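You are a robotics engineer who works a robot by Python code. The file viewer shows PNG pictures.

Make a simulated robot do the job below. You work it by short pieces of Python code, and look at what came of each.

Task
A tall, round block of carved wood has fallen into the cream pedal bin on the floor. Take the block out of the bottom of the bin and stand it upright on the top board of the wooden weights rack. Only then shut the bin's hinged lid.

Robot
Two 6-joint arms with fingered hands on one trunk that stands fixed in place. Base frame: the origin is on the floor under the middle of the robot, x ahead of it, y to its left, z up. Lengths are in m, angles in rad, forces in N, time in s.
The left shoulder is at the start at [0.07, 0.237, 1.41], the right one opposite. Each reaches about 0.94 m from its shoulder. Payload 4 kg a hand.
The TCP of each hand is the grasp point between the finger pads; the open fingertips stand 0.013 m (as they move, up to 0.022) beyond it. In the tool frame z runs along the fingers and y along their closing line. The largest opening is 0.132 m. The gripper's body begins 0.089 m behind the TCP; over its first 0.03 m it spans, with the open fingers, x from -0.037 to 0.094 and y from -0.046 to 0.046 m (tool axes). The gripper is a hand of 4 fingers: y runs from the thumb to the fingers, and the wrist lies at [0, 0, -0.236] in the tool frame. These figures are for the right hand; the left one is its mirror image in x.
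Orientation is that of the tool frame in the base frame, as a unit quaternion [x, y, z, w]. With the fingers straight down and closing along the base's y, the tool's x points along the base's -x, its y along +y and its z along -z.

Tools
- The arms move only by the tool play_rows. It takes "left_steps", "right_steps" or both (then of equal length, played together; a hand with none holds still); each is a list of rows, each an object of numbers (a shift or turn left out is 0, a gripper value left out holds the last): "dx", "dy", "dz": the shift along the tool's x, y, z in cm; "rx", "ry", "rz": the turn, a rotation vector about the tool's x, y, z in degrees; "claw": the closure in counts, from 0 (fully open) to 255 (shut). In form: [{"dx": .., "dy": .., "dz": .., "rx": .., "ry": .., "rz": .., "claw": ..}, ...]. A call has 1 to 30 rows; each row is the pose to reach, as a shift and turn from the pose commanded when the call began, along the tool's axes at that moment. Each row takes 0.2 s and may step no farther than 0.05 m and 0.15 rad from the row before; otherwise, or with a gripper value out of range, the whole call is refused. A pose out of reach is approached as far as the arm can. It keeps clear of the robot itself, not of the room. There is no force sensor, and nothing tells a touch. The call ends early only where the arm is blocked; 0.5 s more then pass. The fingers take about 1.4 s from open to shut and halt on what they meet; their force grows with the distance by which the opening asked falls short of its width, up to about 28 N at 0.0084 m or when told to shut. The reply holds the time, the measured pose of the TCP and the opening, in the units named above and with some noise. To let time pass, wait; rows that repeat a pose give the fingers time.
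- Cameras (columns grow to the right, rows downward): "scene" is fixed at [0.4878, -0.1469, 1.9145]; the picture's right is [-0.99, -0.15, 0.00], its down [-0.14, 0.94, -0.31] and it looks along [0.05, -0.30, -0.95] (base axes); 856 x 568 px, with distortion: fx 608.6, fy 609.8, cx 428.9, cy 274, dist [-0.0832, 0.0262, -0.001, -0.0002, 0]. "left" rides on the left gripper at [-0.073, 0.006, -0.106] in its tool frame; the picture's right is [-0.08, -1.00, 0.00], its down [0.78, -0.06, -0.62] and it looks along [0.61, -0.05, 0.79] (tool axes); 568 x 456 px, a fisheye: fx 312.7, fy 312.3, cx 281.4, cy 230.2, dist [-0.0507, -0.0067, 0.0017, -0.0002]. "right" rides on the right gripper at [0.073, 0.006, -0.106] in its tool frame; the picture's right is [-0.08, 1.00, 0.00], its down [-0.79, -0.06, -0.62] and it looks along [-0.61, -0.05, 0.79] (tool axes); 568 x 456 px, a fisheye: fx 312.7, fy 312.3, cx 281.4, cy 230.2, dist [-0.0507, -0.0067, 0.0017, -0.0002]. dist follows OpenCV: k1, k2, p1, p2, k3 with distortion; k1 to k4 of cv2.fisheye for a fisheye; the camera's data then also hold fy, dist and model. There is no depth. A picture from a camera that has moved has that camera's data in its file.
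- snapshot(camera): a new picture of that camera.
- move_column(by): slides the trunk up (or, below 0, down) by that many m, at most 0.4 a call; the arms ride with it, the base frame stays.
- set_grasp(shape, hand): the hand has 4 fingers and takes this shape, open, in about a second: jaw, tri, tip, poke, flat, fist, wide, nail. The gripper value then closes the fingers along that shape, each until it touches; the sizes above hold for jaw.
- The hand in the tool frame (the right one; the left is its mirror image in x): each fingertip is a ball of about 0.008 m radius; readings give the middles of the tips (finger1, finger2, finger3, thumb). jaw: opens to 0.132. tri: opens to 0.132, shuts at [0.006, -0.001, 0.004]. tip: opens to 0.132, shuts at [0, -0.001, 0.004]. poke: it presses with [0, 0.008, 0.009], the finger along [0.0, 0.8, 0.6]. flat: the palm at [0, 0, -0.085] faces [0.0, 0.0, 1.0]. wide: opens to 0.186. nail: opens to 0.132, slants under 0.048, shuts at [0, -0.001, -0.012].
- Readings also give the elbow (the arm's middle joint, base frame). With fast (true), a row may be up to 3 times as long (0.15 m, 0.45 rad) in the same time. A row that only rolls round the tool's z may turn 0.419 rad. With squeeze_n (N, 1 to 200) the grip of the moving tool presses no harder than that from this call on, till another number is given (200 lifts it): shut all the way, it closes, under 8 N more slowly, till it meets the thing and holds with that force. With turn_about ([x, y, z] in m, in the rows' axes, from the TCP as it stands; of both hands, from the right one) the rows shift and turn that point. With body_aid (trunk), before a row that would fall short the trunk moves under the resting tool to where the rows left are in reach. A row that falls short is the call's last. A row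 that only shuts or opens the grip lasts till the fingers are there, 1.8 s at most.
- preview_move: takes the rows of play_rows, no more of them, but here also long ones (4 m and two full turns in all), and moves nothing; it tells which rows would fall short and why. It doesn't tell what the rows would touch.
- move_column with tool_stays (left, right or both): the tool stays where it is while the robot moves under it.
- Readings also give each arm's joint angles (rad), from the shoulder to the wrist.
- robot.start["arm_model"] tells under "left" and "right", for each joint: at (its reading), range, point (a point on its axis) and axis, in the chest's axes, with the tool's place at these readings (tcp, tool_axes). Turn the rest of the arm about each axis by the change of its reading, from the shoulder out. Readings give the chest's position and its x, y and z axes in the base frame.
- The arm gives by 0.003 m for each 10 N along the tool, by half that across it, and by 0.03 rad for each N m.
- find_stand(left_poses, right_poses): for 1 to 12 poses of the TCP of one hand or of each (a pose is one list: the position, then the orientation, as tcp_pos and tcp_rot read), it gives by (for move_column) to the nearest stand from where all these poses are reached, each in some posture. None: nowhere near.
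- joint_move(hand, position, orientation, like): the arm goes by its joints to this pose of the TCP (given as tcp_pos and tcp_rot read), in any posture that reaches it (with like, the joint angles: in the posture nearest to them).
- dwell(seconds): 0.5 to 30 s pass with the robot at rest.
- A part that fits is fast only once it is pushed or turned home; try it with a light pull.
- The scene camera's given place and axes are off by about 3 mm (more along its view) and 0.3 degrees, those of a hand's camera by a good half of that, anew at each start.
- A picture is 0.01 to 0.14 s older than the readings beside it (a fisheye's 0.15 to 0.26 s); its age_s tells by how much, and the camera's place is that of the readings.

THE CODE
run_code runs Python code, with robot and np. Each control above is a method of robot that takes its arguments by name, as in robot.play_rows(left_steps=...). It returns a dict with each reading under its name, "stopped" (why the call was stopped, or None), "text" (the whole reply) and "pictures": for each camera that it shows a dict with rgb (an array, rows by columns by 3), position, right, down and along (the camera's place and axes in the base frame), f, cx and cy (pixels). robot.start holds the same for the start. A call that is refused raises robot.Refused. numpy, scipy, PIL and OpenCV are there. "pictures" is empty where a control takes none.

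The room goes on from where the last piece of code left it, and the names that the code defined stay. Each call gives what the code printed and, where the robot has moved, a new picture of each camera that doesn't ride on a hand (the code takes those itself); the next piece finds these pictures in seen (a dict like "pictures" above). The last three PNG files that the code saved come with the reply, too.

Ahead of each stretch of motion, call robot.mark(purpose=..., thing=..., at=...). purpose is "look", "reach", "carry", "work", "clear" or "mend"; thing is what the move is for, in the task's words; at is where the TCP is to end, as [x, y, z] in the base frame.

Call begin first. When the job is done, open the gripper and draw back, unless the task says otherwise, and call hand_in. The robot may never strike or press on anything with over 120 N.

Request:
begin()

```text
The code runs in /workdir/runs/start0.
clock: 0.0
left_tcp_pos: [0.6987, 0.2372, 0.9966]
left_tcp_rot: [-0.001, 1.0, 0.0, 0.0]
left_finger_gap: 0.1321
left_shape: jaw
left_fingertips: [[-0.0227, 0.0743, 0.0053], [0.0009, 0.0736, 0.0053], [0.0225, 0.0743, 0.0048], [0.0007, -0.0771, 0.0037]]
left_joint angles: [0.841, 0.0, 0.0, 0.935, 0.0, -1.777, 1.571]
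left_elbow: [0.3574, 0.2361, 1.193]
right_tcp_pos: [0.3953, -0.5353, 0.9968]
right_tcp_rot: [0.0, 1.0, 0.0, 0.0]
right_finger_gap: 0.1318
right_shape: jaw
right_fingertips: [[0.0232, 0.0736, 0.0051], [0.0005, 0.0744, 0.0049], [-0.0227, 0.0732, 0.0054], [-0.001, -0.0751, 0.0034]]
right_joint angles: [-0.428, 1.484, 0.0, 1.833, 1.372, -1.182, -1.288]
right_elbow: [0.0855, -0.5927, 1.3701]
trunk travel left (down, up): [-0.893, 0.047]
chest position: [0.001, -0.0011, 1.4095]
chest axes: [[1.0, -0.0001, -0.0003], [0.0001, 1.0, 0.0001], [0.0003, -0.0001, 1.0]]
at 0 s; pictures: scene
```

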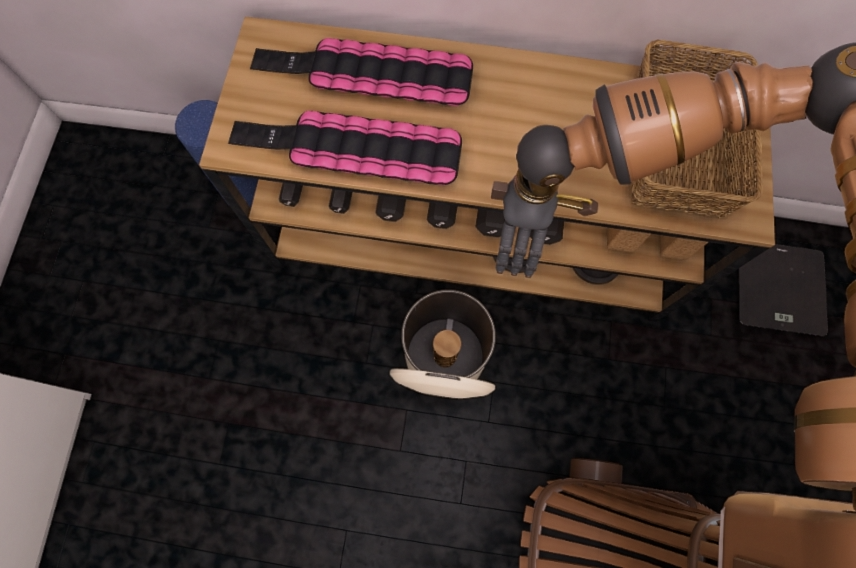

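```python
import numpy as np, cv2, json
from PIL import Image
print(robot.start.keys())
for k,v in robot.start.items():
    if k not in('pictures','text'): print(k, v)
for c in ['scene','left','right']:
    r=robot.snapshot(camera=c)
    p=r['pictures'][c]
    print(c,{k:v for k,v in p.items() if k!='rgb'})
    globals()['p0_'+c]=p
im=Image.fromarray(p0_scene['rgb']); im.crop((360,260,540,420)).resize((1080,960),Image.BICUBIC).save('a.png')
Image.fromarray(p0_left['rgb']).resize((1136,912),Image.BICUBIC).save('l.png')
Image.fromarray(p0_right['rgb']).resize((1136,912),Image.BICUBIC).save('r.png')
```

```text
dict_keys(['stopped', 'text', 'clock', 'left_tcp_pos', 'left_tcp_rot', 'left_finger_gap', 'left_shape', 'left_fingertips', 'left_joint angles', 'left_elbow', 'right_tcp_pos', 'right_tcp_rot', 'right_finger_gap', 'right_shape', 'right_fingertips', 'right_joint angles', 'right_elbow', 'trunk travel left (down, up)', 'chest position', 'chest axes', 'pictures', 'arm_model'])
stopped None
clock 0.0
left_tcp_pos [0.6987, 0.2372, 0.9966]
left_tcp_rot [-0.001, 1.0, 0.0, 0.0]
left_finger_gap 0.1321
left_shape jaw
left_fingertips [[-0.0227, 0.0743, 0.0053], [0.0009, 0.0736, 0.0053], [0.0225, 0.0743, 0.0048], [0.0007, -0.0771, 0.0037]]
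left_joint angles [0.841, 0.0, 0.0, 0.935, 0.0, -1.777, 1.571]
left_elbow [0.3574, 0.2361, 1.193]
right_tcp_pos [0.3953, -0.5353, 0.9968]
right_tcp_rot [0.0, 1.0, 0.0, 0.0]
right_finger_gap 0.1318
right_shape jaw
right_fingertips [[0.0232, 0.0736, 0.0051], [0.0005, 0.0744, 0.0049], [-0.0227, 0.0732, 0.0054], [-0.001, -0.0751, 0.0034]]
right_joint angles [-0.428, 1.484, 0.0, 1.833, 1.372, -1.182, -1.288]
right_elbow [0.0855, -0.5927, 1.3701]
trunk travel left (down, up) [-0.893, 0.047]
chest position [0.001, -0.0011, 1.4095]
chest axes [[1.0, -0.0001, -0.0003], [0.0001, 1.0, 0.0001], [0.0003, -0.0001, 1.0]]
arm_model {'left': {'at': [0.84073, -0.00035, 0.0, 0.93585, -0.00052, -1.7764, 1.57027], 'range': [[-1.15192, 2.96706], [-0.40143, 2.56563], [0.0, 0.0], [0.03491, 2.51327], [-2.86234, 2.86234], [-2.00713, 2.00713], [-3.00197, 3.00197]], 'point': [[0.0696, 0.1639, 0.0003], [0.0696, 0.2368, 0.0003], [0.1497, 0.2368, -0.0714], [0.3575, 0.2367, -0.2154], [0.4709, 0.2367, -0.2236], [0.6983, 0.2367, -0.1761], [0.6983, 0.2367, -0.2311]], 'axis': [[0.0, -1.0, 0.0001], [0.6667, 0.0001, 0.7453], [0.0, 0.0, 0.0], [-0.0002, -1.0, 0.0003], [-0.9789, 0.0001, -0.2045], [-0.0001, -1.0, -0.0003], [-0.0004, -0.0003, 1.0]], 'slides': [False, False, False, False, False, False, False], 'tcp': [0.6984, 0.2367, -0.4125], 'tool_axes': [[-1.0, 0.0006, -0.0004], [0.0006, 1.0, 0.0003], [0.0004, 0.0003, -1.0]]}, 'right': {'at': [-0.42673, 1.48388, 0.0, 1.83242, 1.37148, -1.18159, -1.28858], 'range': [[-1.15192, 2.96706], [-0.40143, 2.56563], [0.0, 0.0], [0.03491, 2.51327], [-2.86234, 2.86234], [-2.00713, 2.00713], [-3.00197, 3.00197]], 'point': [[0.0696, -0.1636, 0.0003], [0.0696, -0.2366, 0.0003], [0.0657, -0.3437, -0.0082], [0.0852, -0.5937, -0.0409], [0.1886, -0.5956, -0.0881], [0.395, -0.5357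, -0.1761], [0.3951, -0.5357, -0.2311]], 'axis': [[0.0, -1.0, 0.0001], [-0.9105, 0.0, 0.4136], [0.0, 0.0, 0.0], [0.4121, -0.0867, 0.907], [0.8887, 0.2577, -0.3791], [0.2785, -0.9604, 0.0], [0.0003, 0.0001, -1.0]], 'slides': [False, False, False, False, False, False, False], 'tcp': [0.3951, -0.5357, -0.4125], 'tool_axes': [[-1.0, 0.0, -0.0003], [0.0, 1.0, 0.0001], [0.0003, 0.0001, -1.0]]}}
scene {'position': array([ 0.4878, -0.1469,  1.9145]), 'right': array([-0.989 , -0.1482,  0.    ]), 'down': array([-0.141 ,  0.9414, -0.3065]), 'along': array([ 0.0454, -0.3031, -0.9519]), 'f': 608.6, 'cx': 428.9, 'cy': 274.0, 'fy': 609.8, 'dist': array([-0.0832,  0.0262, -0.001 , -0.0002,  0.    ]), 'model': 'radial', 'age_s': 0.066}
left {'position': array([0.7714, 0.2417, 1.1015]), 'right': array([ 0.0769, -0.997 , -0.0018]), 'down': array([-0.7849, -0.0616,  0.6166]), 'along': array([-0.6148, -0.046 , -0.7873]), 'f': 312.7, 'cx': 281.4, 'cy': 230.2, 'fy': 312.3, 'dist': array([-0.0507, -0.0067,  0.0017, -0.0002]), 'model': 'fisheye', 'age_s': 0.183}
right {'position': array([ 0.3211, -0.5307,  1.1022]), 'right': array([7.79e-02, 9.97e-01, 1.00e-04]), 'down': array([ 0.7853, -0.0614,  0.6162]), 'along': array([ 0.6143, -0.0479, -0.7876]), 'f': 312.7, 'cx': 281.4, 'cy': 230.2, 'fy': 312.3, 'dist': array([-0.0507, -0.0067,  0.0017, -0.0002]), 'model': 'fisheye', 'age_s': 0.172}
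at 0 s; pictures: a.png, l.png, r.png
```

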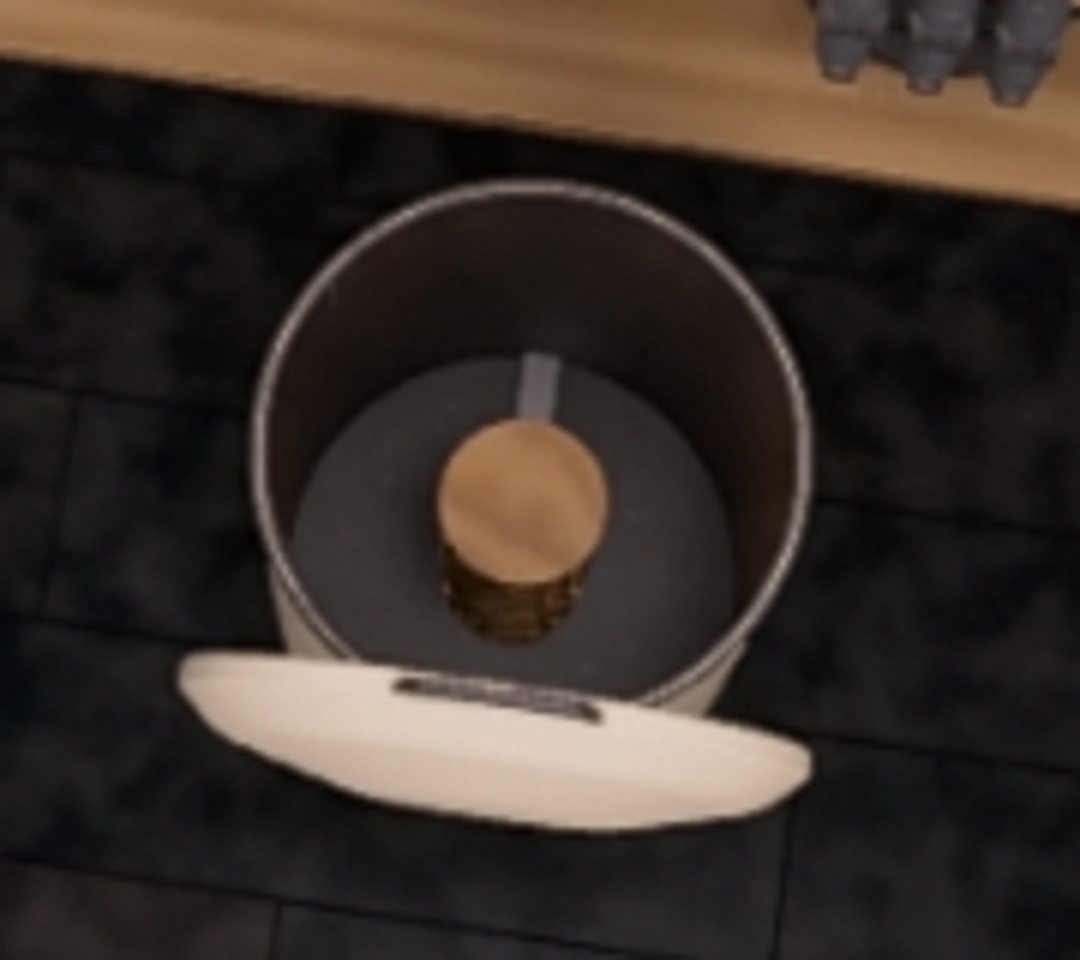

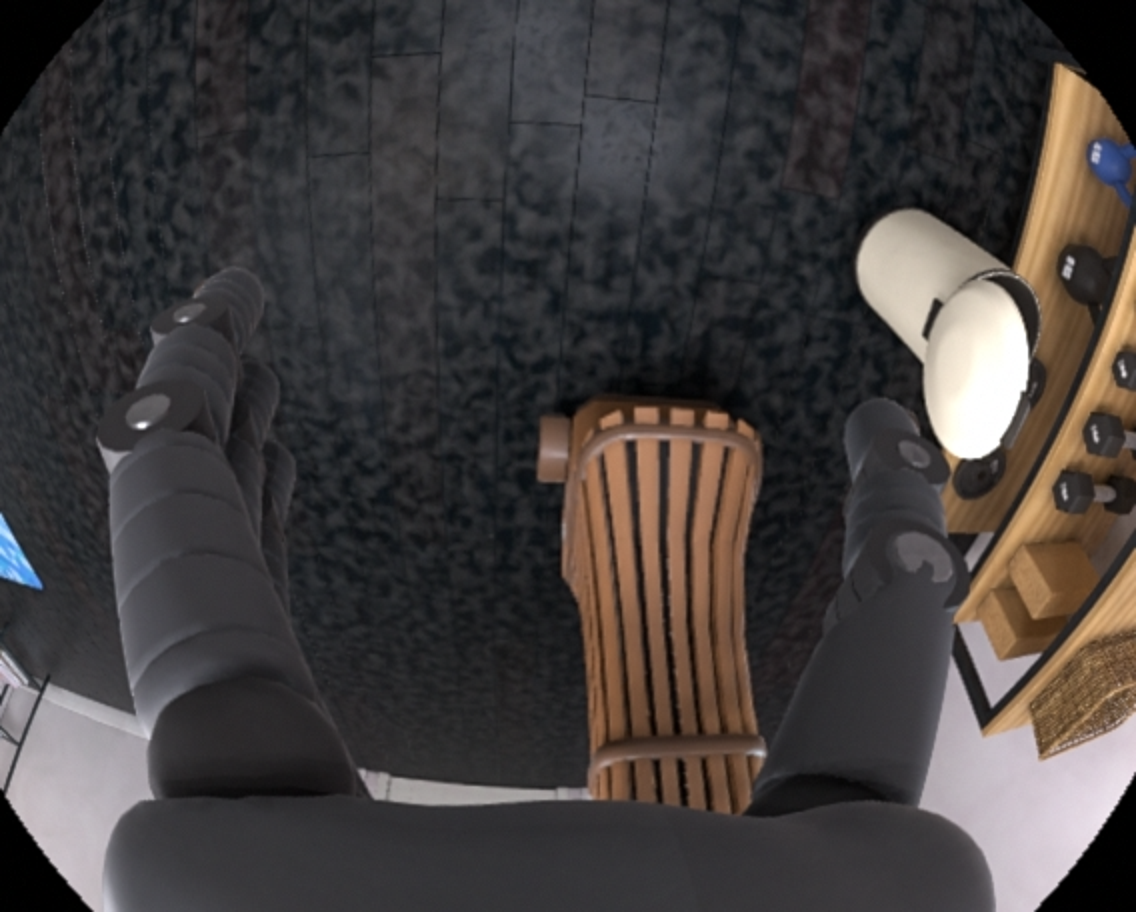

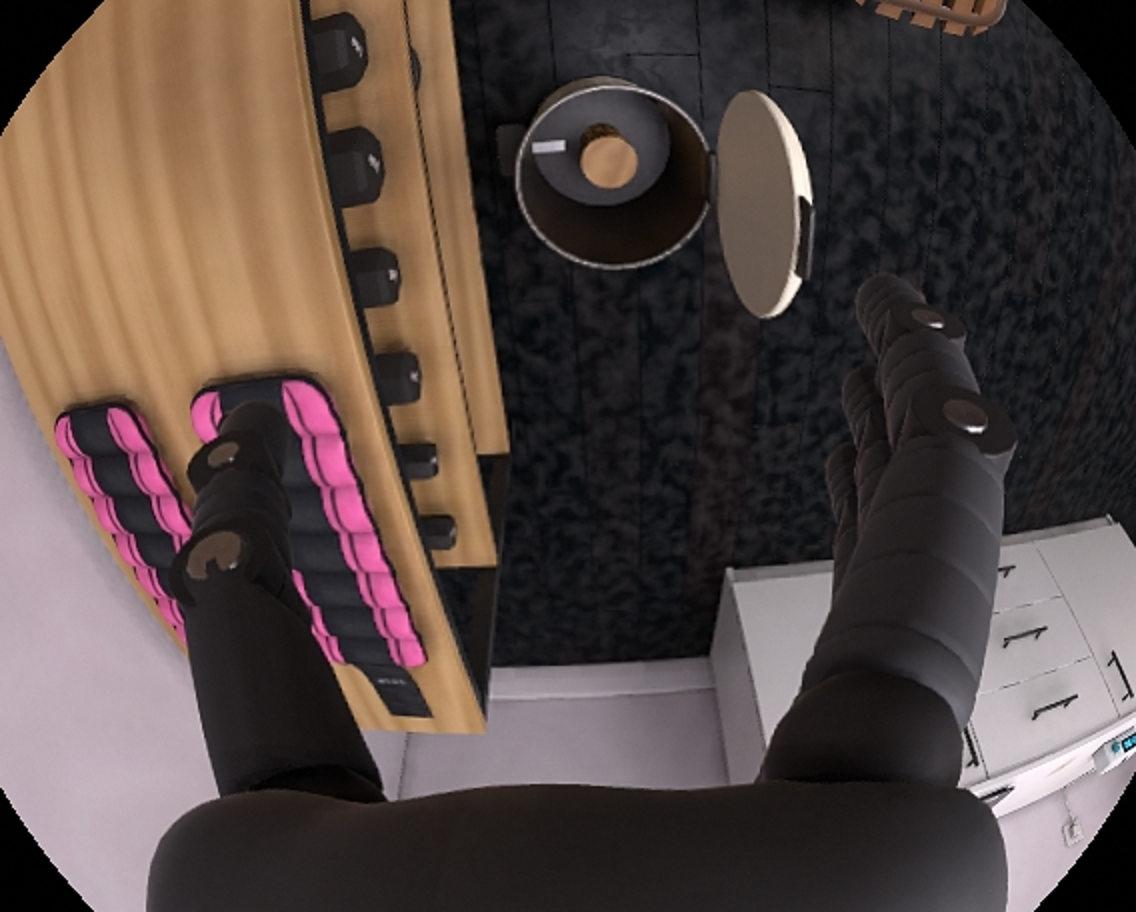

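```python
from scipy.spatial.transform import Rotation as R
from scipy.optimize import least_squares
def camR(p): return np.stack([p['right'],p['down'],p['along']],1)
def Kmat(p): return np.array([[p['f'],0,p['cx']],[0,p['fy'],p['cy']],[0,0,1.]])
def ray(p,uv):
    uv=np.array(uv,float).reshape(-1,1,2)
    if p['model']=='fisheye': n=cv2.fisheye.undistortPoints(uv,Kmat(p),np.array(p['dist'],float).reshape(4,1))
    else: n=cv2.undistortPoints(uv,Kmat(p),np.array(p['dist'],float))
    n=n.reshape(-1,2); d=np.c_[n,np.ones(len(n))]@camR(p).T
    d/=np.linalg.norm(d,axis=1)[:,None]
    return d if len(d)>1 else d[0]
def proj(p,X):
    X=np.array(X,float).reshape(-1,3); c=(X-p['position'])@camR(p)
    if p['model']=='fisheye':
        r=np.hypot(c[:,0],c[:,1]); th=np.arctan2(r,c[:,2]); k=p['dist']
        td=th*(1+k[0]*th**2+k[1]*th**4+k[2]*th**6+k[3]*th**8)
        s=td/np.maximum(r,1e-9)
        uv=np.c_[p['f']*c[:,0]*s+p['cx'],p['fy']*c[:,1]*s+p['cy']]
    else:
        uv=cv2.projectPoints(c,np.zeros(3),np.zeros(3),Kmat(p),np.array(p['dist'],float))[0].reshape(-1,2)
    return uv if len(uv)>1 else uv[0]
def onz(p,uv,z):
    d=ray(p,uv); o=p['position']
    if d.ndim==1: return o+d*(z-o[2])/d[2]
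    return o+d*((z-o[2])/d[:,2])[:,None]
def tri(obs):
    A=np.zeros((3,3));b=np.zeros(3)
    for p,uv in obs:
        d=ray(p,uv);M=np.eye(3)-np.outer(d,d);A+=M;b+=M@p['position']
    X=np.linalg.solve(A,b)
    return X,[np.round(proj(p,X)-uv,1) for p,uv in obs]
def crop(p,box,s,name,gamma=1.0,pts=None):
    a=p['rgb']
    if gamma!=1: a=(255*(a/255.)**gamma).astype(np.uint8)
    im=Image.fromarray(a).crop(box).resize(((box[2]-box[0])*s,(box[3]-box[1])*s),Image.BICUBIC)
    a=np.array(im)
    if pts is not None:
        for q in np.array(pts).reshape(-1,2):
            cv2.circle(a,(int(round((q[0]-box[0]+.5)*s-.5)),int(round((q[1]-box[1]+.5)*s-.5))),2,(0,255,0),-1)
    Image.fromarray(a).save(name)
def cv(box,s,x,y): return np.array([box[0]+(x+.5)/s-.5,box[1]+(y+.5)/s-.5])
bs=(360,260,540,420)
print('block top',tri([(p0_scene,cv(bs,6,523,501)),(p0_right,cv((0,0),2,609,162))]))
crop(p0_right,(230,20,430,180),6,'r.png',0.7)
crop(p0_left,(410,85,550,255),6,'l.png',0.8)
crop(p0_scene,bs,6,'a.png',0.6)
```

```text
block top (array([ 0.48432767, -0.48356488,  0.24419235]), [array([1.3, 1.3]), array([-0.9,  1.4])])
at 0 s; pictures: r.png, l.png, a.png
```

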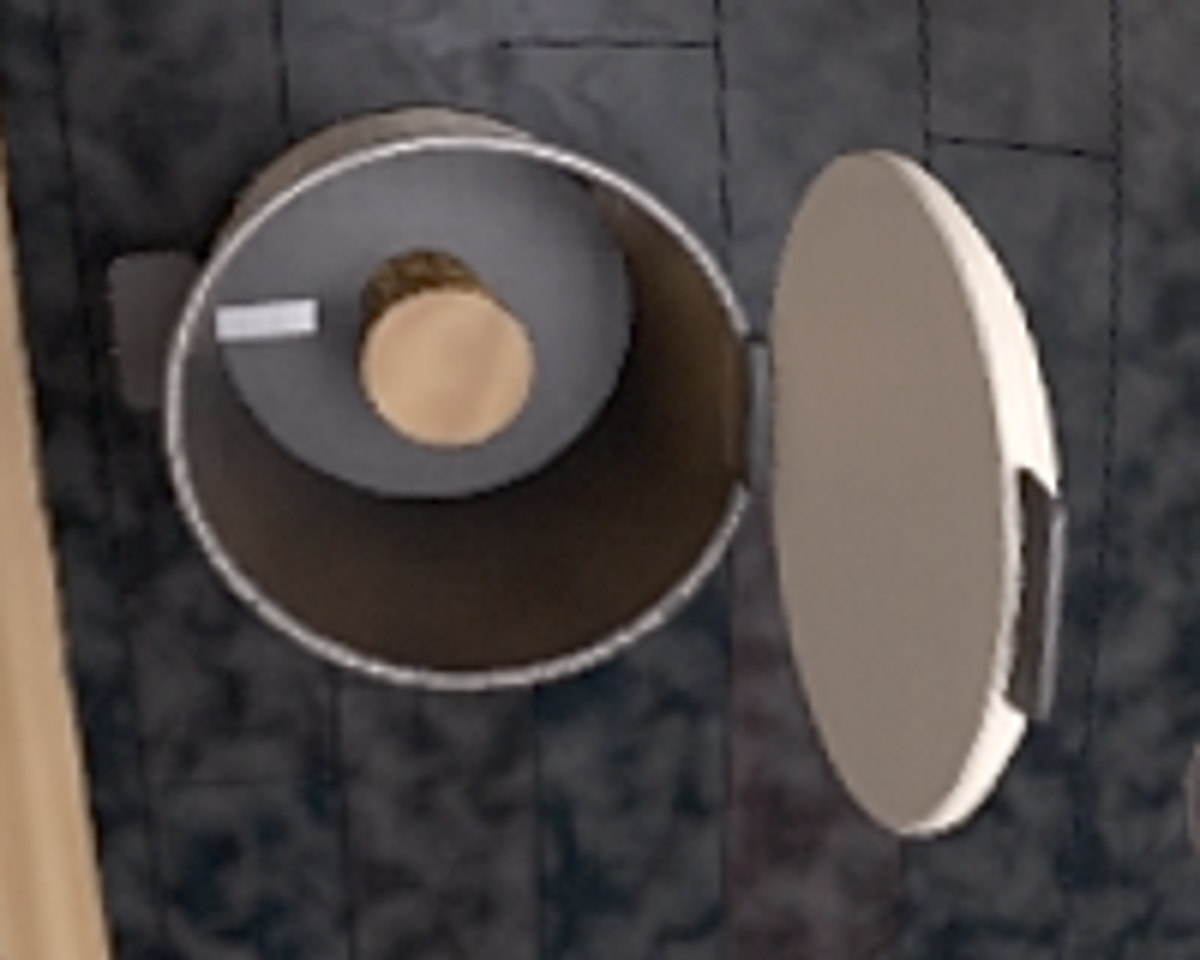

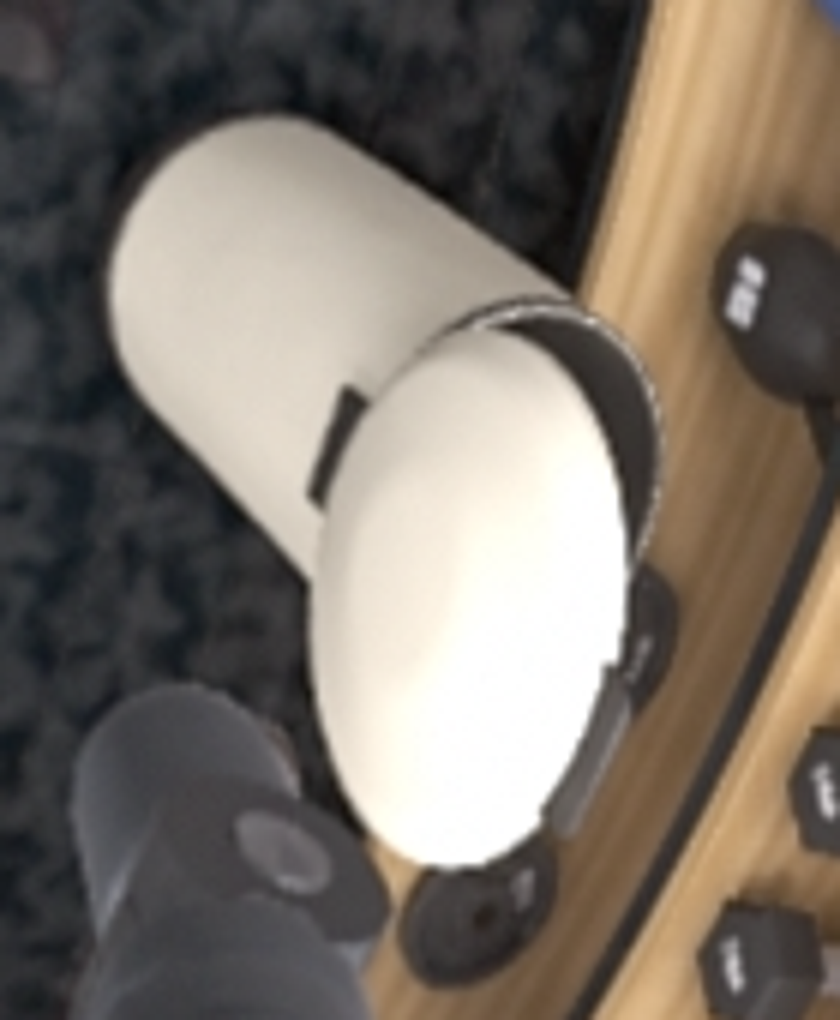

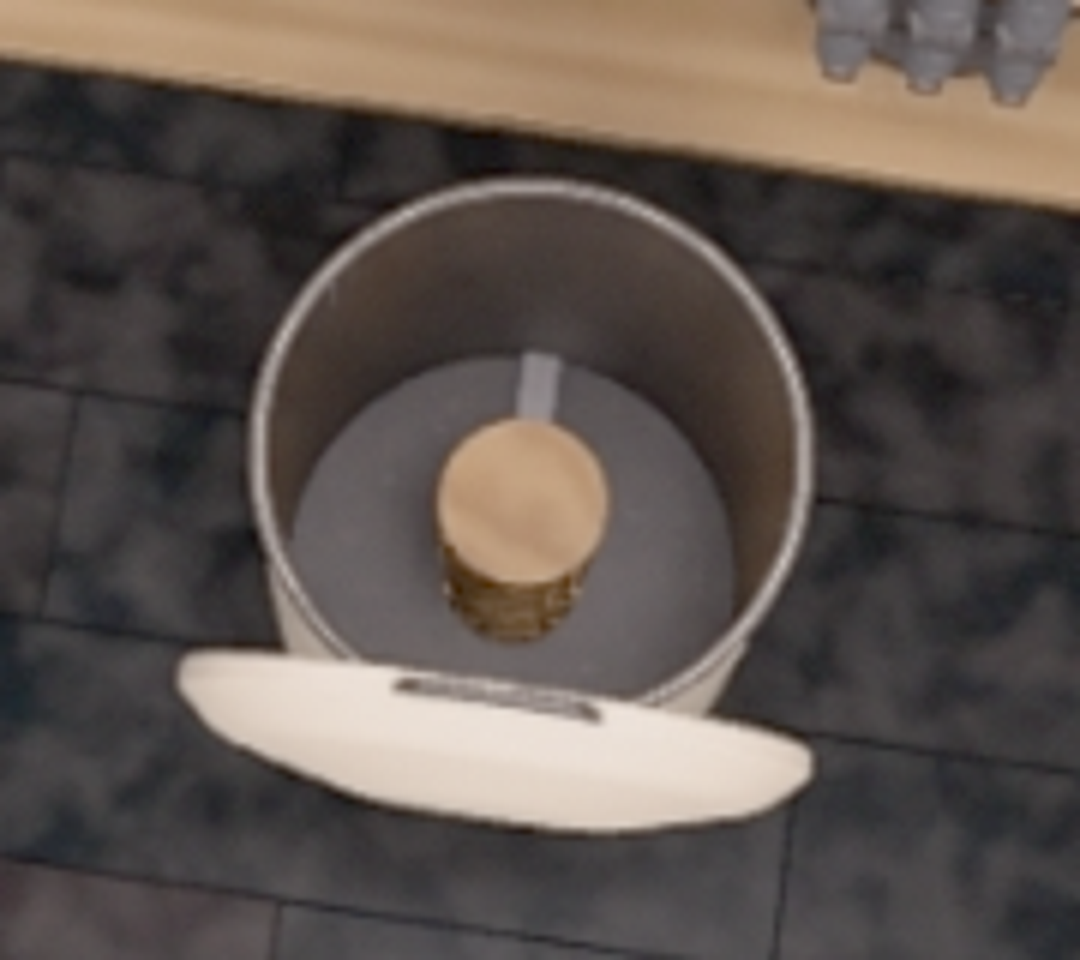

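```python
br=(230,20,430,180); bl=(410,85,550,255)
def P(box,s,l): return np.array([cv(box,s,*q) for q in l])
def fitcirc(obs,x0,fix=None):
    def res(x):
        z=x[2] if fix is None else fix
        out=[]
        for p,uv in obs:
            X=onz(p,uv,z); out+=list(np.hypot(X[:,0]-x[0],X[:,1]-x[1])-x[3])
        return out
    s=least_squares(res,x0); return s.x.round(4),np.round(np.std(s.fun),4)
rim_s=P(bs,6,[(535,186),(260,450),(805,460),(340,262),(715,255),(290,590),(765,610),(660,700),(335,650),(430,203),(640,206)])
rim_r=P(br,6,[(460,143),(174,420),(465,682),(240,245),(690,255),(250,598),(660,615),(340,165),(580,170),(350,660),(580,662),(742,335),(742,500)])
rim_l=P(bl,6,[(540,305),(600,325),(645,380),(657,450),(645,530),(480,318)])
print('rim',fitcirc([(p0_scene,rim_s),(p0_right,rim_r),(p0_left,rim_l)],[.48,-.48,.3,.12]))
print('rim',fitcirc([(p0_scene,rim_s),(p0_right,rim_r)],[.48,-.48,.3,.12]))
top_s=P(bs,6,[(523,418),(438,500),(608,500),(523,583),(463,442),(583,442),(463,560),(583,560)])
top_r=P(br,6,[(448,287),(361,367),(535,367),(448,447),(387,311),(510,311),(387,424),(510,424)])
print('top',fitcirc([(p0_scene,top_s),(p0_right,top_r)],[.48,-.48,.2,.04]))
fl_s=P(bs,6,[(500,356),(400,380),(320,460),(293,540),(620,380),(700,460),(733,560)])
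fl_r=P(br,6,[(425,497),(300,463),(225,370),(550,455),(620,370),(630,300),(600,205)])
print('floor',fitcirc([(p0_scene,fl_s),(p0_right,fl_r)],[.48,-.48,.03,.11]))
print('tab1',tri([(p0_scene,cv(bs,6,398,684)),(p0_right,cv(br,6,1040,715)),(p0_left,cv(bl,6,628,680))]))
print('tab2',tri([(p0_scene,cv(bs,6,600,716)),(p0_right,cv(br,6,1060,500)),(p0_left,cv(bl,6,570,838))]))
print('strip',tri([(p0_scene,cv(bs,6,541,354)),(p0_right,cv(br,6,218,323))]))
print('hinge1',tri([(p0_right,cv(br,6,768,340)),(p0_left,cv(bl,6,310,497))]))
print('hinge2',tri([(p0_right,cv(br,6,768,490)),(p0_left,cv(bl,6,345,385))]))
print('rack corner',tri([(p0_scene,(200.5,166.5)),(p0_right,cv((0,0),2,486,733))]))
print('rack corner2',tri([(p0_scene,(774,246)),(p0_left,cv((0,0),2,985,735))]))
crop(p0_scene,(170,0,500,230),3,'a.png')
crop(p0_scene,(480,0,810,330),3,'b.png')
crop(p0_right,(0,150,300,400),4,'r.png')
```

```text
rim (array([ 0.4861, -0.4838,  0.337 ,  0.1208]), np.float64(0.0039))
rim (array([ 0.4848, -0.4837,  0.3535,  0.1192]), np.float64(0.0032))
top (array([ 0.4842, -0.4835,  0.2464,  0.0395]), np.float64(0.0036))
floor (array([ 0.4848, -0.4838,  0.0366,  0.1186]), np.float64(0.0043))
tab1 (array([ 0.52210986, -0.334792  ,  0.60535361]), [array([0.1, 2.7]), array([-2.8,  1.3]), array([0.2, 1. ])])
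tab2 (array([ 0.45004624, -0.33489296,  0.6136476 ]), [array([-0.1,  1.8]), array([-1.8,  0.5]), array([0.3, 0.7])])
strip (array([ 0.48471271, -0.59832578,  0.05781239]), [array([1.5, 1.7]), array([-1.2,  1.6])])
hinge1 (array([ 0.45599225, -0.34915253,  0.3197979 ]), [array([ 0., -0.]), array([ 0., -0.])])
hinge2 (array([ 0.52390714, -0.34878862,  0.31973693]), [array([ 0.3, -0.5]), array([ 0.3, -0.3])])
rack corner (array([ 1.08385653, -0.69801568,  0.71613567]), [array([-0.1,  1.2]), array([-0.9,  0.4])])
rack corner2 (array([-0.1834636 , -0.70368974,  0.71114992]), [array([-0.3, -0.3]), array([-0.2,  0.1])])
at 0 s; pictures: a.png, b.png, r.png
```

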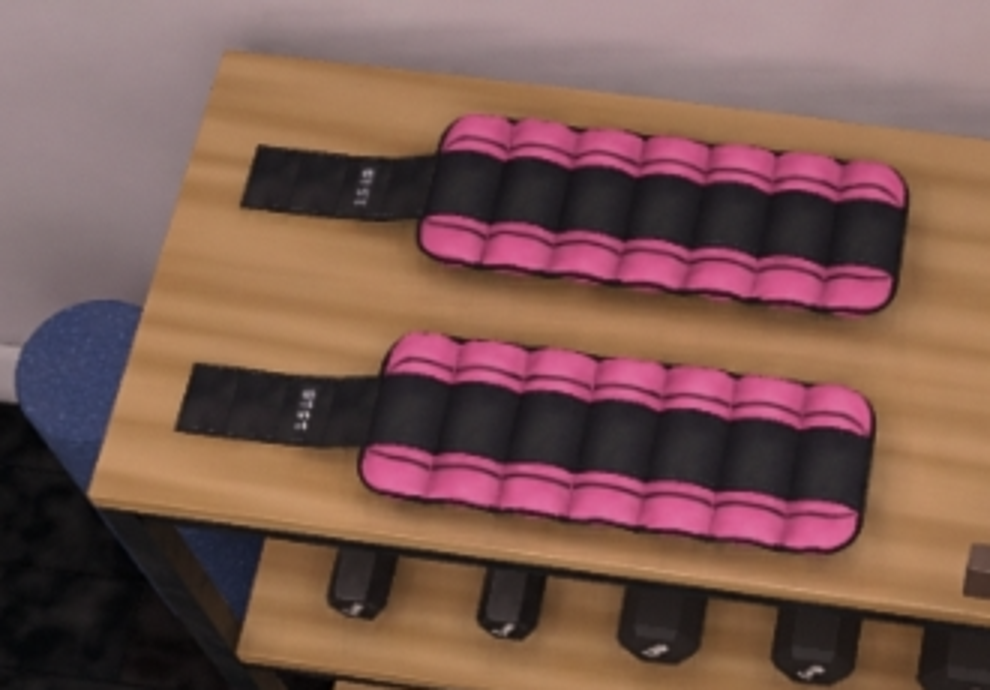

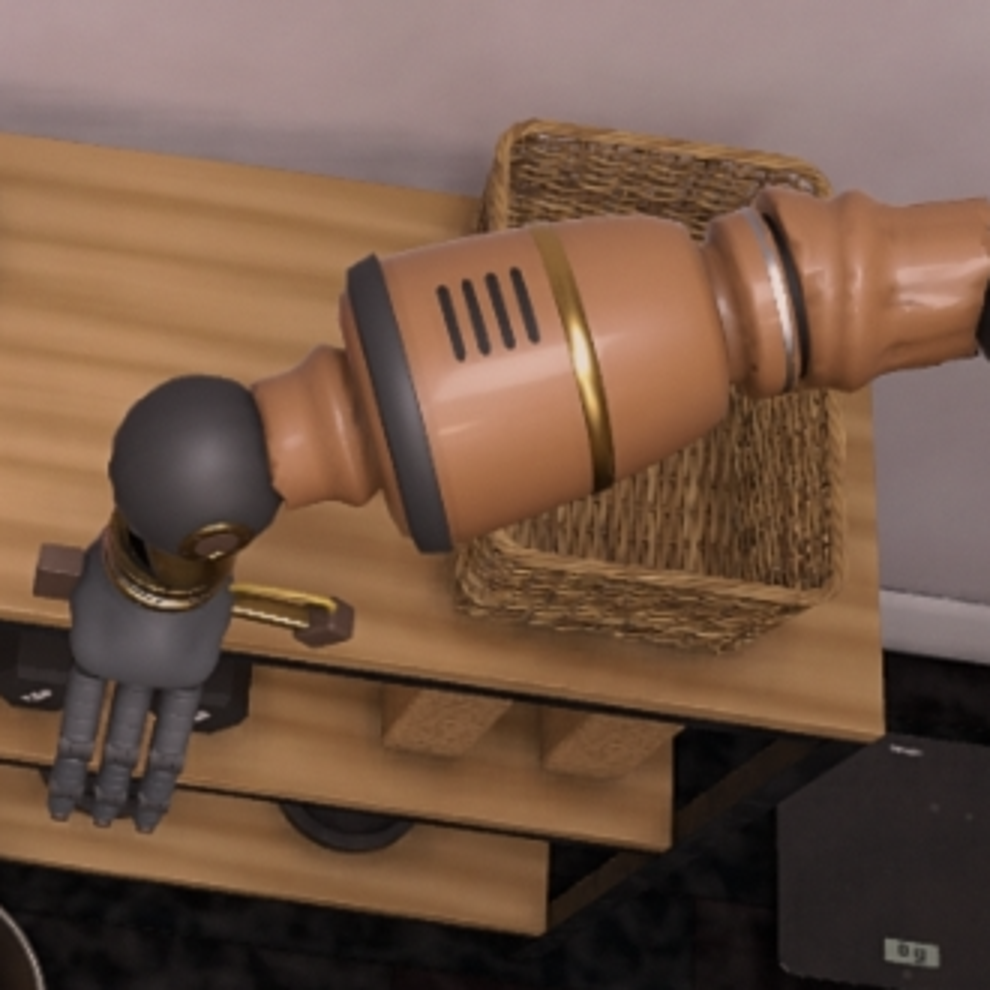

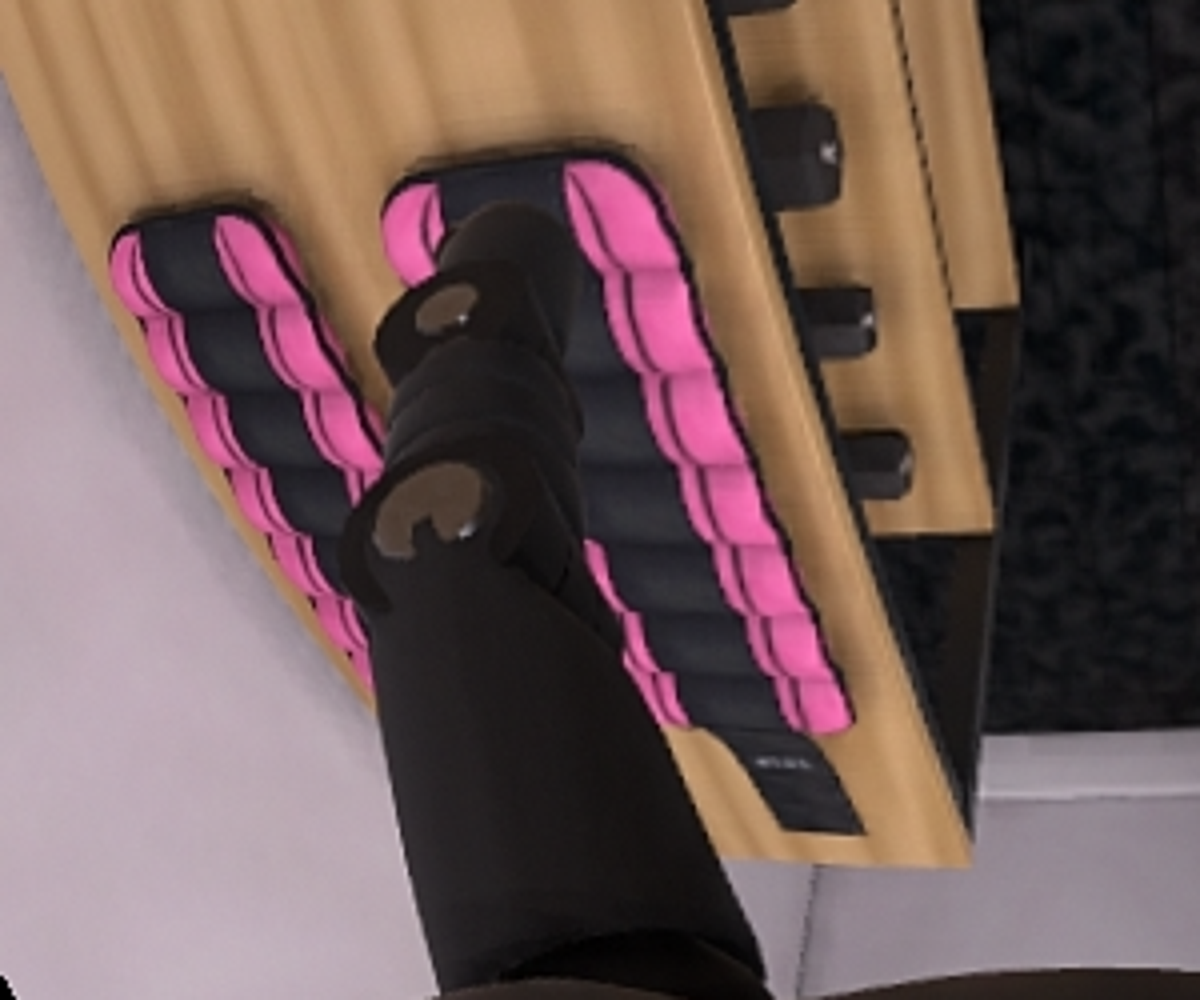

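```python
crop(p0_scene,(330,330,580,568),4,'a.png',0.55)
crop(p0_right,(230,0,480,200),5,'r.png',0.55)
crop(p0_left,(200,0,480,200),4,'l.png',0.55)
for q in [(500,45),(718,45),(930,137),(1115,158)]:
    X=onz(p0_right,cv(br,6,*q),0); print(X, proj(p0_scene,X), proj(p0_left,X))
for z in (0.9,0.5,0.3,0.2,0.15):
    print(z, robot.find_stand(right_poses=[[0.485,-0.484,z,0,1,0,0]]))
```

```text
[ 0.32391603 -0.42457685  0.        ] [493.7551104  385.41252178] [431.22723822 162.25300213]
[ 0.32299726 -0.29922237  0.        ] [489.18063262 425.86360248] [405.76712017 158.16701365]
[ 0.37484848 -0.17207398  0.        ] [467.03624355 465.6606312 ] [380.17345506 142.23328935]
[ 3.76024301e-01 -5.00460350e-02  2.22044605e-16] [461.1997619  507.44432702] [350.53967322 137.88152881]
0.9 {'stopped': None, 'text': 'by: 0.0', 'by': 0.0, 'pictures': {}}
0.5 {'stopped': None, 'text': 'by: -0.4', 'by': -0.4, 'pictures': {}}
0.3 {'stopped': None, 'text': 'by: -0.6', 'by': -0.6, 'pictures': {}}
0.2 {'stopped': None, 'text': 'by: -0.7', 'by': -0.7, 'pictures': {}}
0.15 {'stopped': None, 'text': 'by: -0.8', 'by': -0.8, 'pictures': {}}
at 0 s; pictures: scene, a.png, r.png, l.png
```

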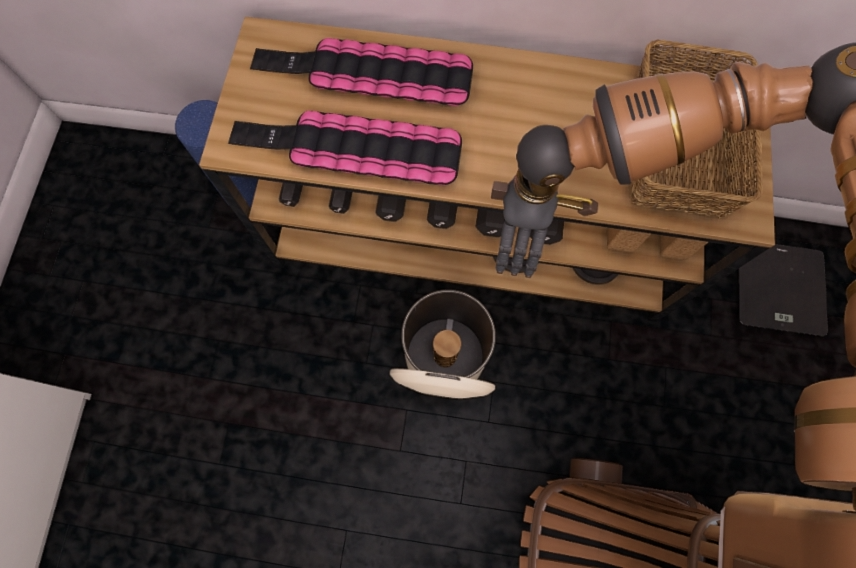

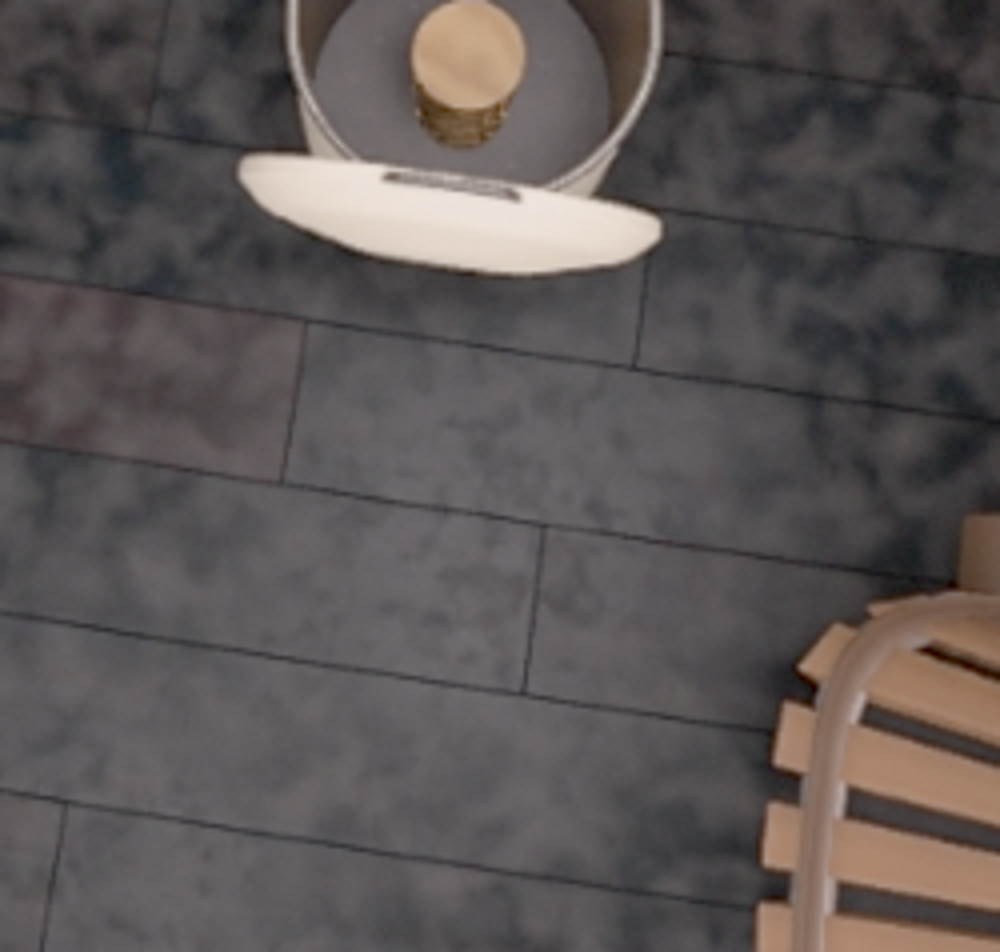

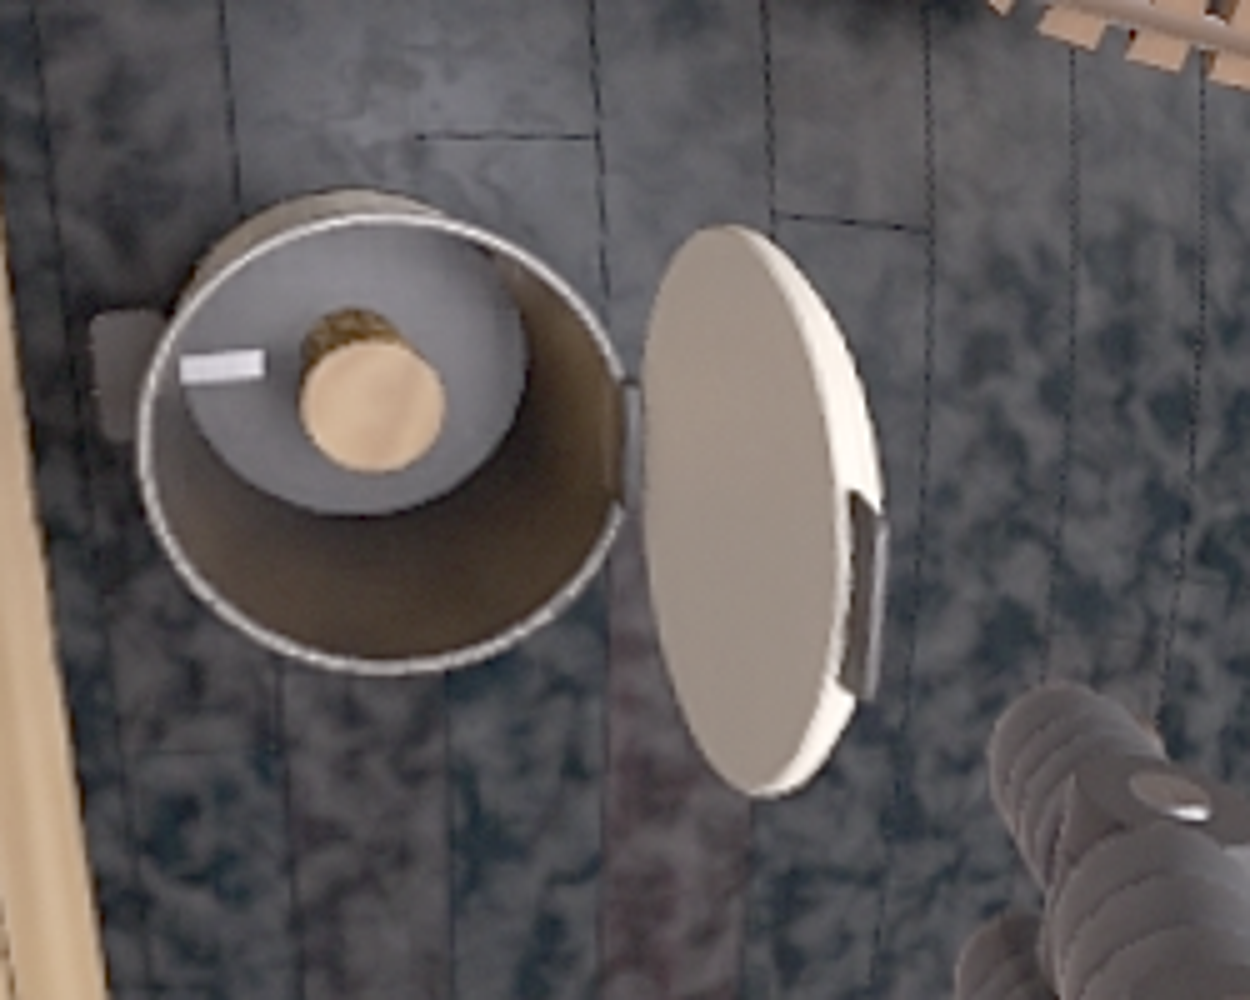

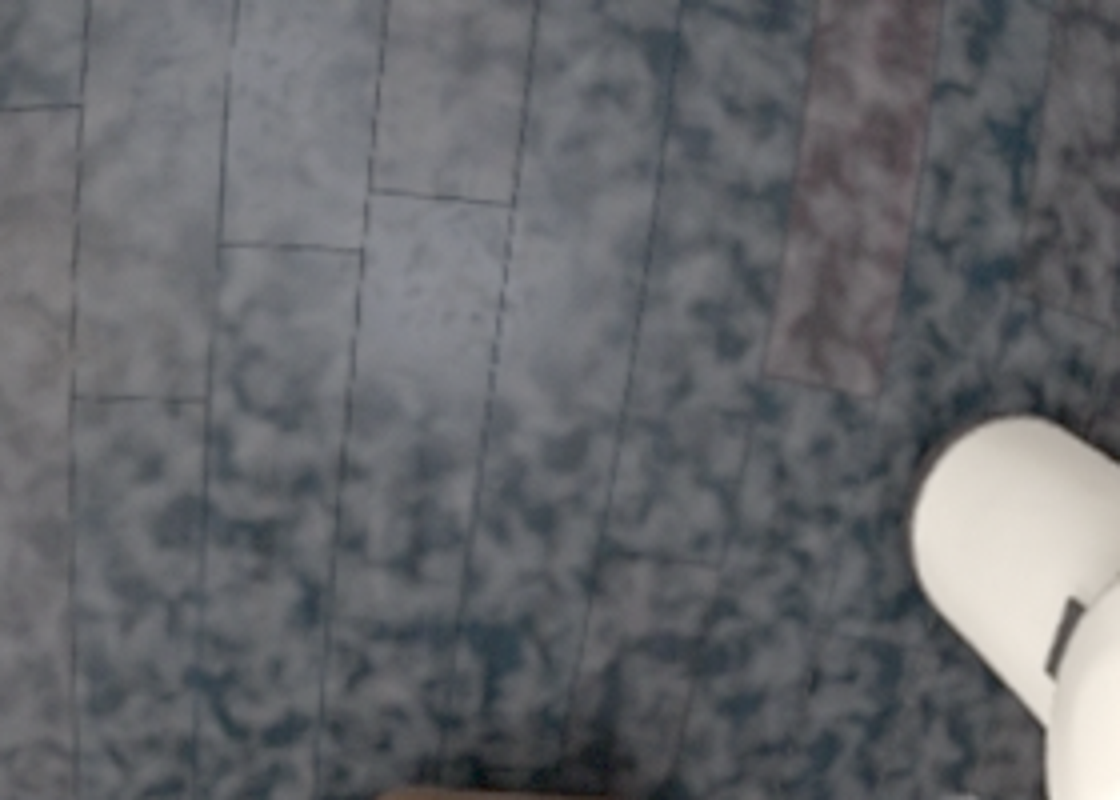

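```python
def adj(p,x):
    q=dict(p); Rm=R.from_rotvec(x[3:6]).as_matrix()
    q['position']=p['position']+x[:3]
    for k in('right','down','along'): q[k]=Rm@p[k]
    return q
S4=lambda x,y:cv((330,330),4,x,y); R5=lambda x,y:cv((230,0),5,x,y); L4=lambda x,y:cv((200,0),4,x,y)
floor=[{'s':S4(636,369),'r':R5(598,136)},{'s':S4(545,525),'r':R5(775,215),'l':L4(720,567)},{'s':S4(525,693),'r':R5(930,232),'l':L4(603,552)},
{'s':S4(308,322),'l':L4(878,393)},{'s':S4(283,483),'l':L4(765,376)},{'s':S4(66,802),'l':L4(513,206)}]
pts={'strip':{'s':cv(bs,6,541,354),'r':cv(br,6,218,323)},
'c1':{'s':cv((170,0),3,90,496),'r':cv((0,150),4,972,866)},
'c2':{'s':cv((480,0),3,884,738),'l':cv((0,0),2,985,735)},
'strap1':{'s':cv((170,0),3,176,430),'r':cv((0,150),4,866,834)},
'strap2':{'s':cv((170,0),3,193,364),'r':cv((0,150),4,786,830)},
'shelf2':{'s':cv((170,0),3,238,657),'r':cv((0,150),4,994,531)},
'tab1':{'s':cv(bs,6,398,684),'r':cv(br,6,1045,718),'l':cv(bl,6,628,680)},
'tab2':{'s':cv(bs,6,600,716),'r':cv(br,6,1062,503),'l':cv(bl,6,570,838)}}
circs={'rim':({'s':rim_s,'r':rim_r,'l':rim_l},[.485,-.484,.335,.12]),'top':({'s':top_s,'r':top_r},[.485,-.484,.23,.04]),'floor':({'s':fl_s,'r':fl_r},[.485,-.484,.03,.118])}
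cams={'s':p0_scene,'r':p0_right,'l':p0_left}
sig={'s':[.003,.003,.005]+[np.radians(.3)/1.4]*3,'r':[.002]*3+[np.radians(.2)]*3,'l':[.002]*3+[np.radians(.2)]*3}
def BA(cams,sig,floor,pts,circs):
    ck=list(cams); x0=[0.]*(6*len(ck))
    for f in floor: k=list(f)[0]; x0+=list(onz(cams[k],f[k],0)[:2])
    for n,o in pts.items(): x0+=list(tri([(cams[k],v) for k,v in o.items()])[0])
    for n,(o,c) in circs.items(): x0+=list(c)
    def unpack(x):
        C={k:adj(cams[k],x[6*i:6*i+6]) for i,k in enumerate(ck)}; i=6*len(ck)
        F=x[i:i+2*len(floor)].reshape(-1,2); i+=2*len(floor)
        PP=dict(zip(pts,x[i:i+3*len(pts)].reshape(-1,3))); i+=3*len(pts)
        return C,F,PP,dict(zip(circs,x[i:].reshape(-1,4)))
    def res(x):
        C,F,PP,CC=unpack(x); out=[]
        for i,k in enumerate(ck): out+=list(x[6*i:6*i+6]/np.array(sig[k]))
        for f,X in zip(floor,F):
            for k,v in f.items(): out+=list((proj(C[k],[*X,0])-v)/.4)
        for n,o in pts.items():
            for k,v in o.items(): out+=list((proj(C[k],PP[n])-v)/.7)
        for n,(o,c) in circs.items():
            c=CC[n]
            for k,v in o.items():
                X=onz(C[k],v,c[2]); d=np.linalg.norm(X-C[k]['position'],axis=1)
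                out+=list((np.hypot(X[:,0]-c[0],X[:,1]-c[1])-c[3])/d*C[k]['f']/.5)
        return np.array(out)
    s=least_squares(res,np.array(x0),x_scale=.01,loss='soft_l1')
    cov=np.linalg.inv(s.jac.T@s.jac); sd=np.sqrt(np.diag(cov))
    C,F,PP,CC=unpack(s.x); _,_,sP,sC=unpack(sd)
    print('rms',np.sqrt(np.mean(s.fun**2)))
    for i,k in enumerate(ck): print(k,s.x[6*i:6*i+3].round(4),np.degrees(s.x[6*i+3:6*i+6]).round(2))
    for n in PP: print(n,PP[n].round(4),sP[n].round(4))
    for n in CC: print(n,CC[n].round(4),sC[n].round(4))
    print(F.round(4))
    return C,PP,CC,s.x
C,PP,CC,xba=BA(cams,sig,floor,pts,circs)
```

```text
rms 0.7499306276725409
s [ 0.0007 -0.0007 -0.0016] [ 0.32  0.1  -0.03]
r [ 0.0001 -0.0003 -0.0002] [-0.09 -0.06  0.07]
l [-0.0004  0.0006  0.0005] [-0.23 -0.04 -0.13]
strip [ 0.4863 -0.5984  0.0288] [0.0036 0.0045 0.0164]
c1 [ 1.0826 -0.6958  0.7164] [0.0042 0.0035 0.0044]
c2 [-0.1813 -0.694   0.7165] [0.0051 0.0043 0.0067]
strap1 [ 1.0312 -0.7569  0.7195] [0.0041 0.0036 0.0043]
strap2 [ 1.0334 -0.8142  0.7179] [0.0042 0.0039 0.0045]
shelf2 [ 1.0512 -0.6936  0.4283] [0.0048 0.0042 0.0068]
tab1 [ 0.5211 -0.3319  0.6083] [0.0024 0.0029 0.0034]
tab2 [ 0.4495 -0.3324  0.6156] [0.0022 0.0026 0.0025]
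rim [ 0.4854 -0.4807  0.3421  0.1199] [0.0025 0.0028 0.0023 0.0005]
top [ 0.4855 -0.4811  0.2247  0.04  ] [0.0027 0.003  0.0044 0.0004]
floor [ 0.4857 -0.4815  0.0234  0.1177] [0.0031 0.0035 0.0112 0.002 ]
[[ 0.3233 -0.3011]
 [ 0.377  -0.1745]
 [ 0.3763 -0.0525]
 [ 0.5802 -0.299 ]
 [ 0.5784 -0.1774]
 [ 0.7004  0.0746]]
at 0 s; pictures: none, as the robot has not moved
```

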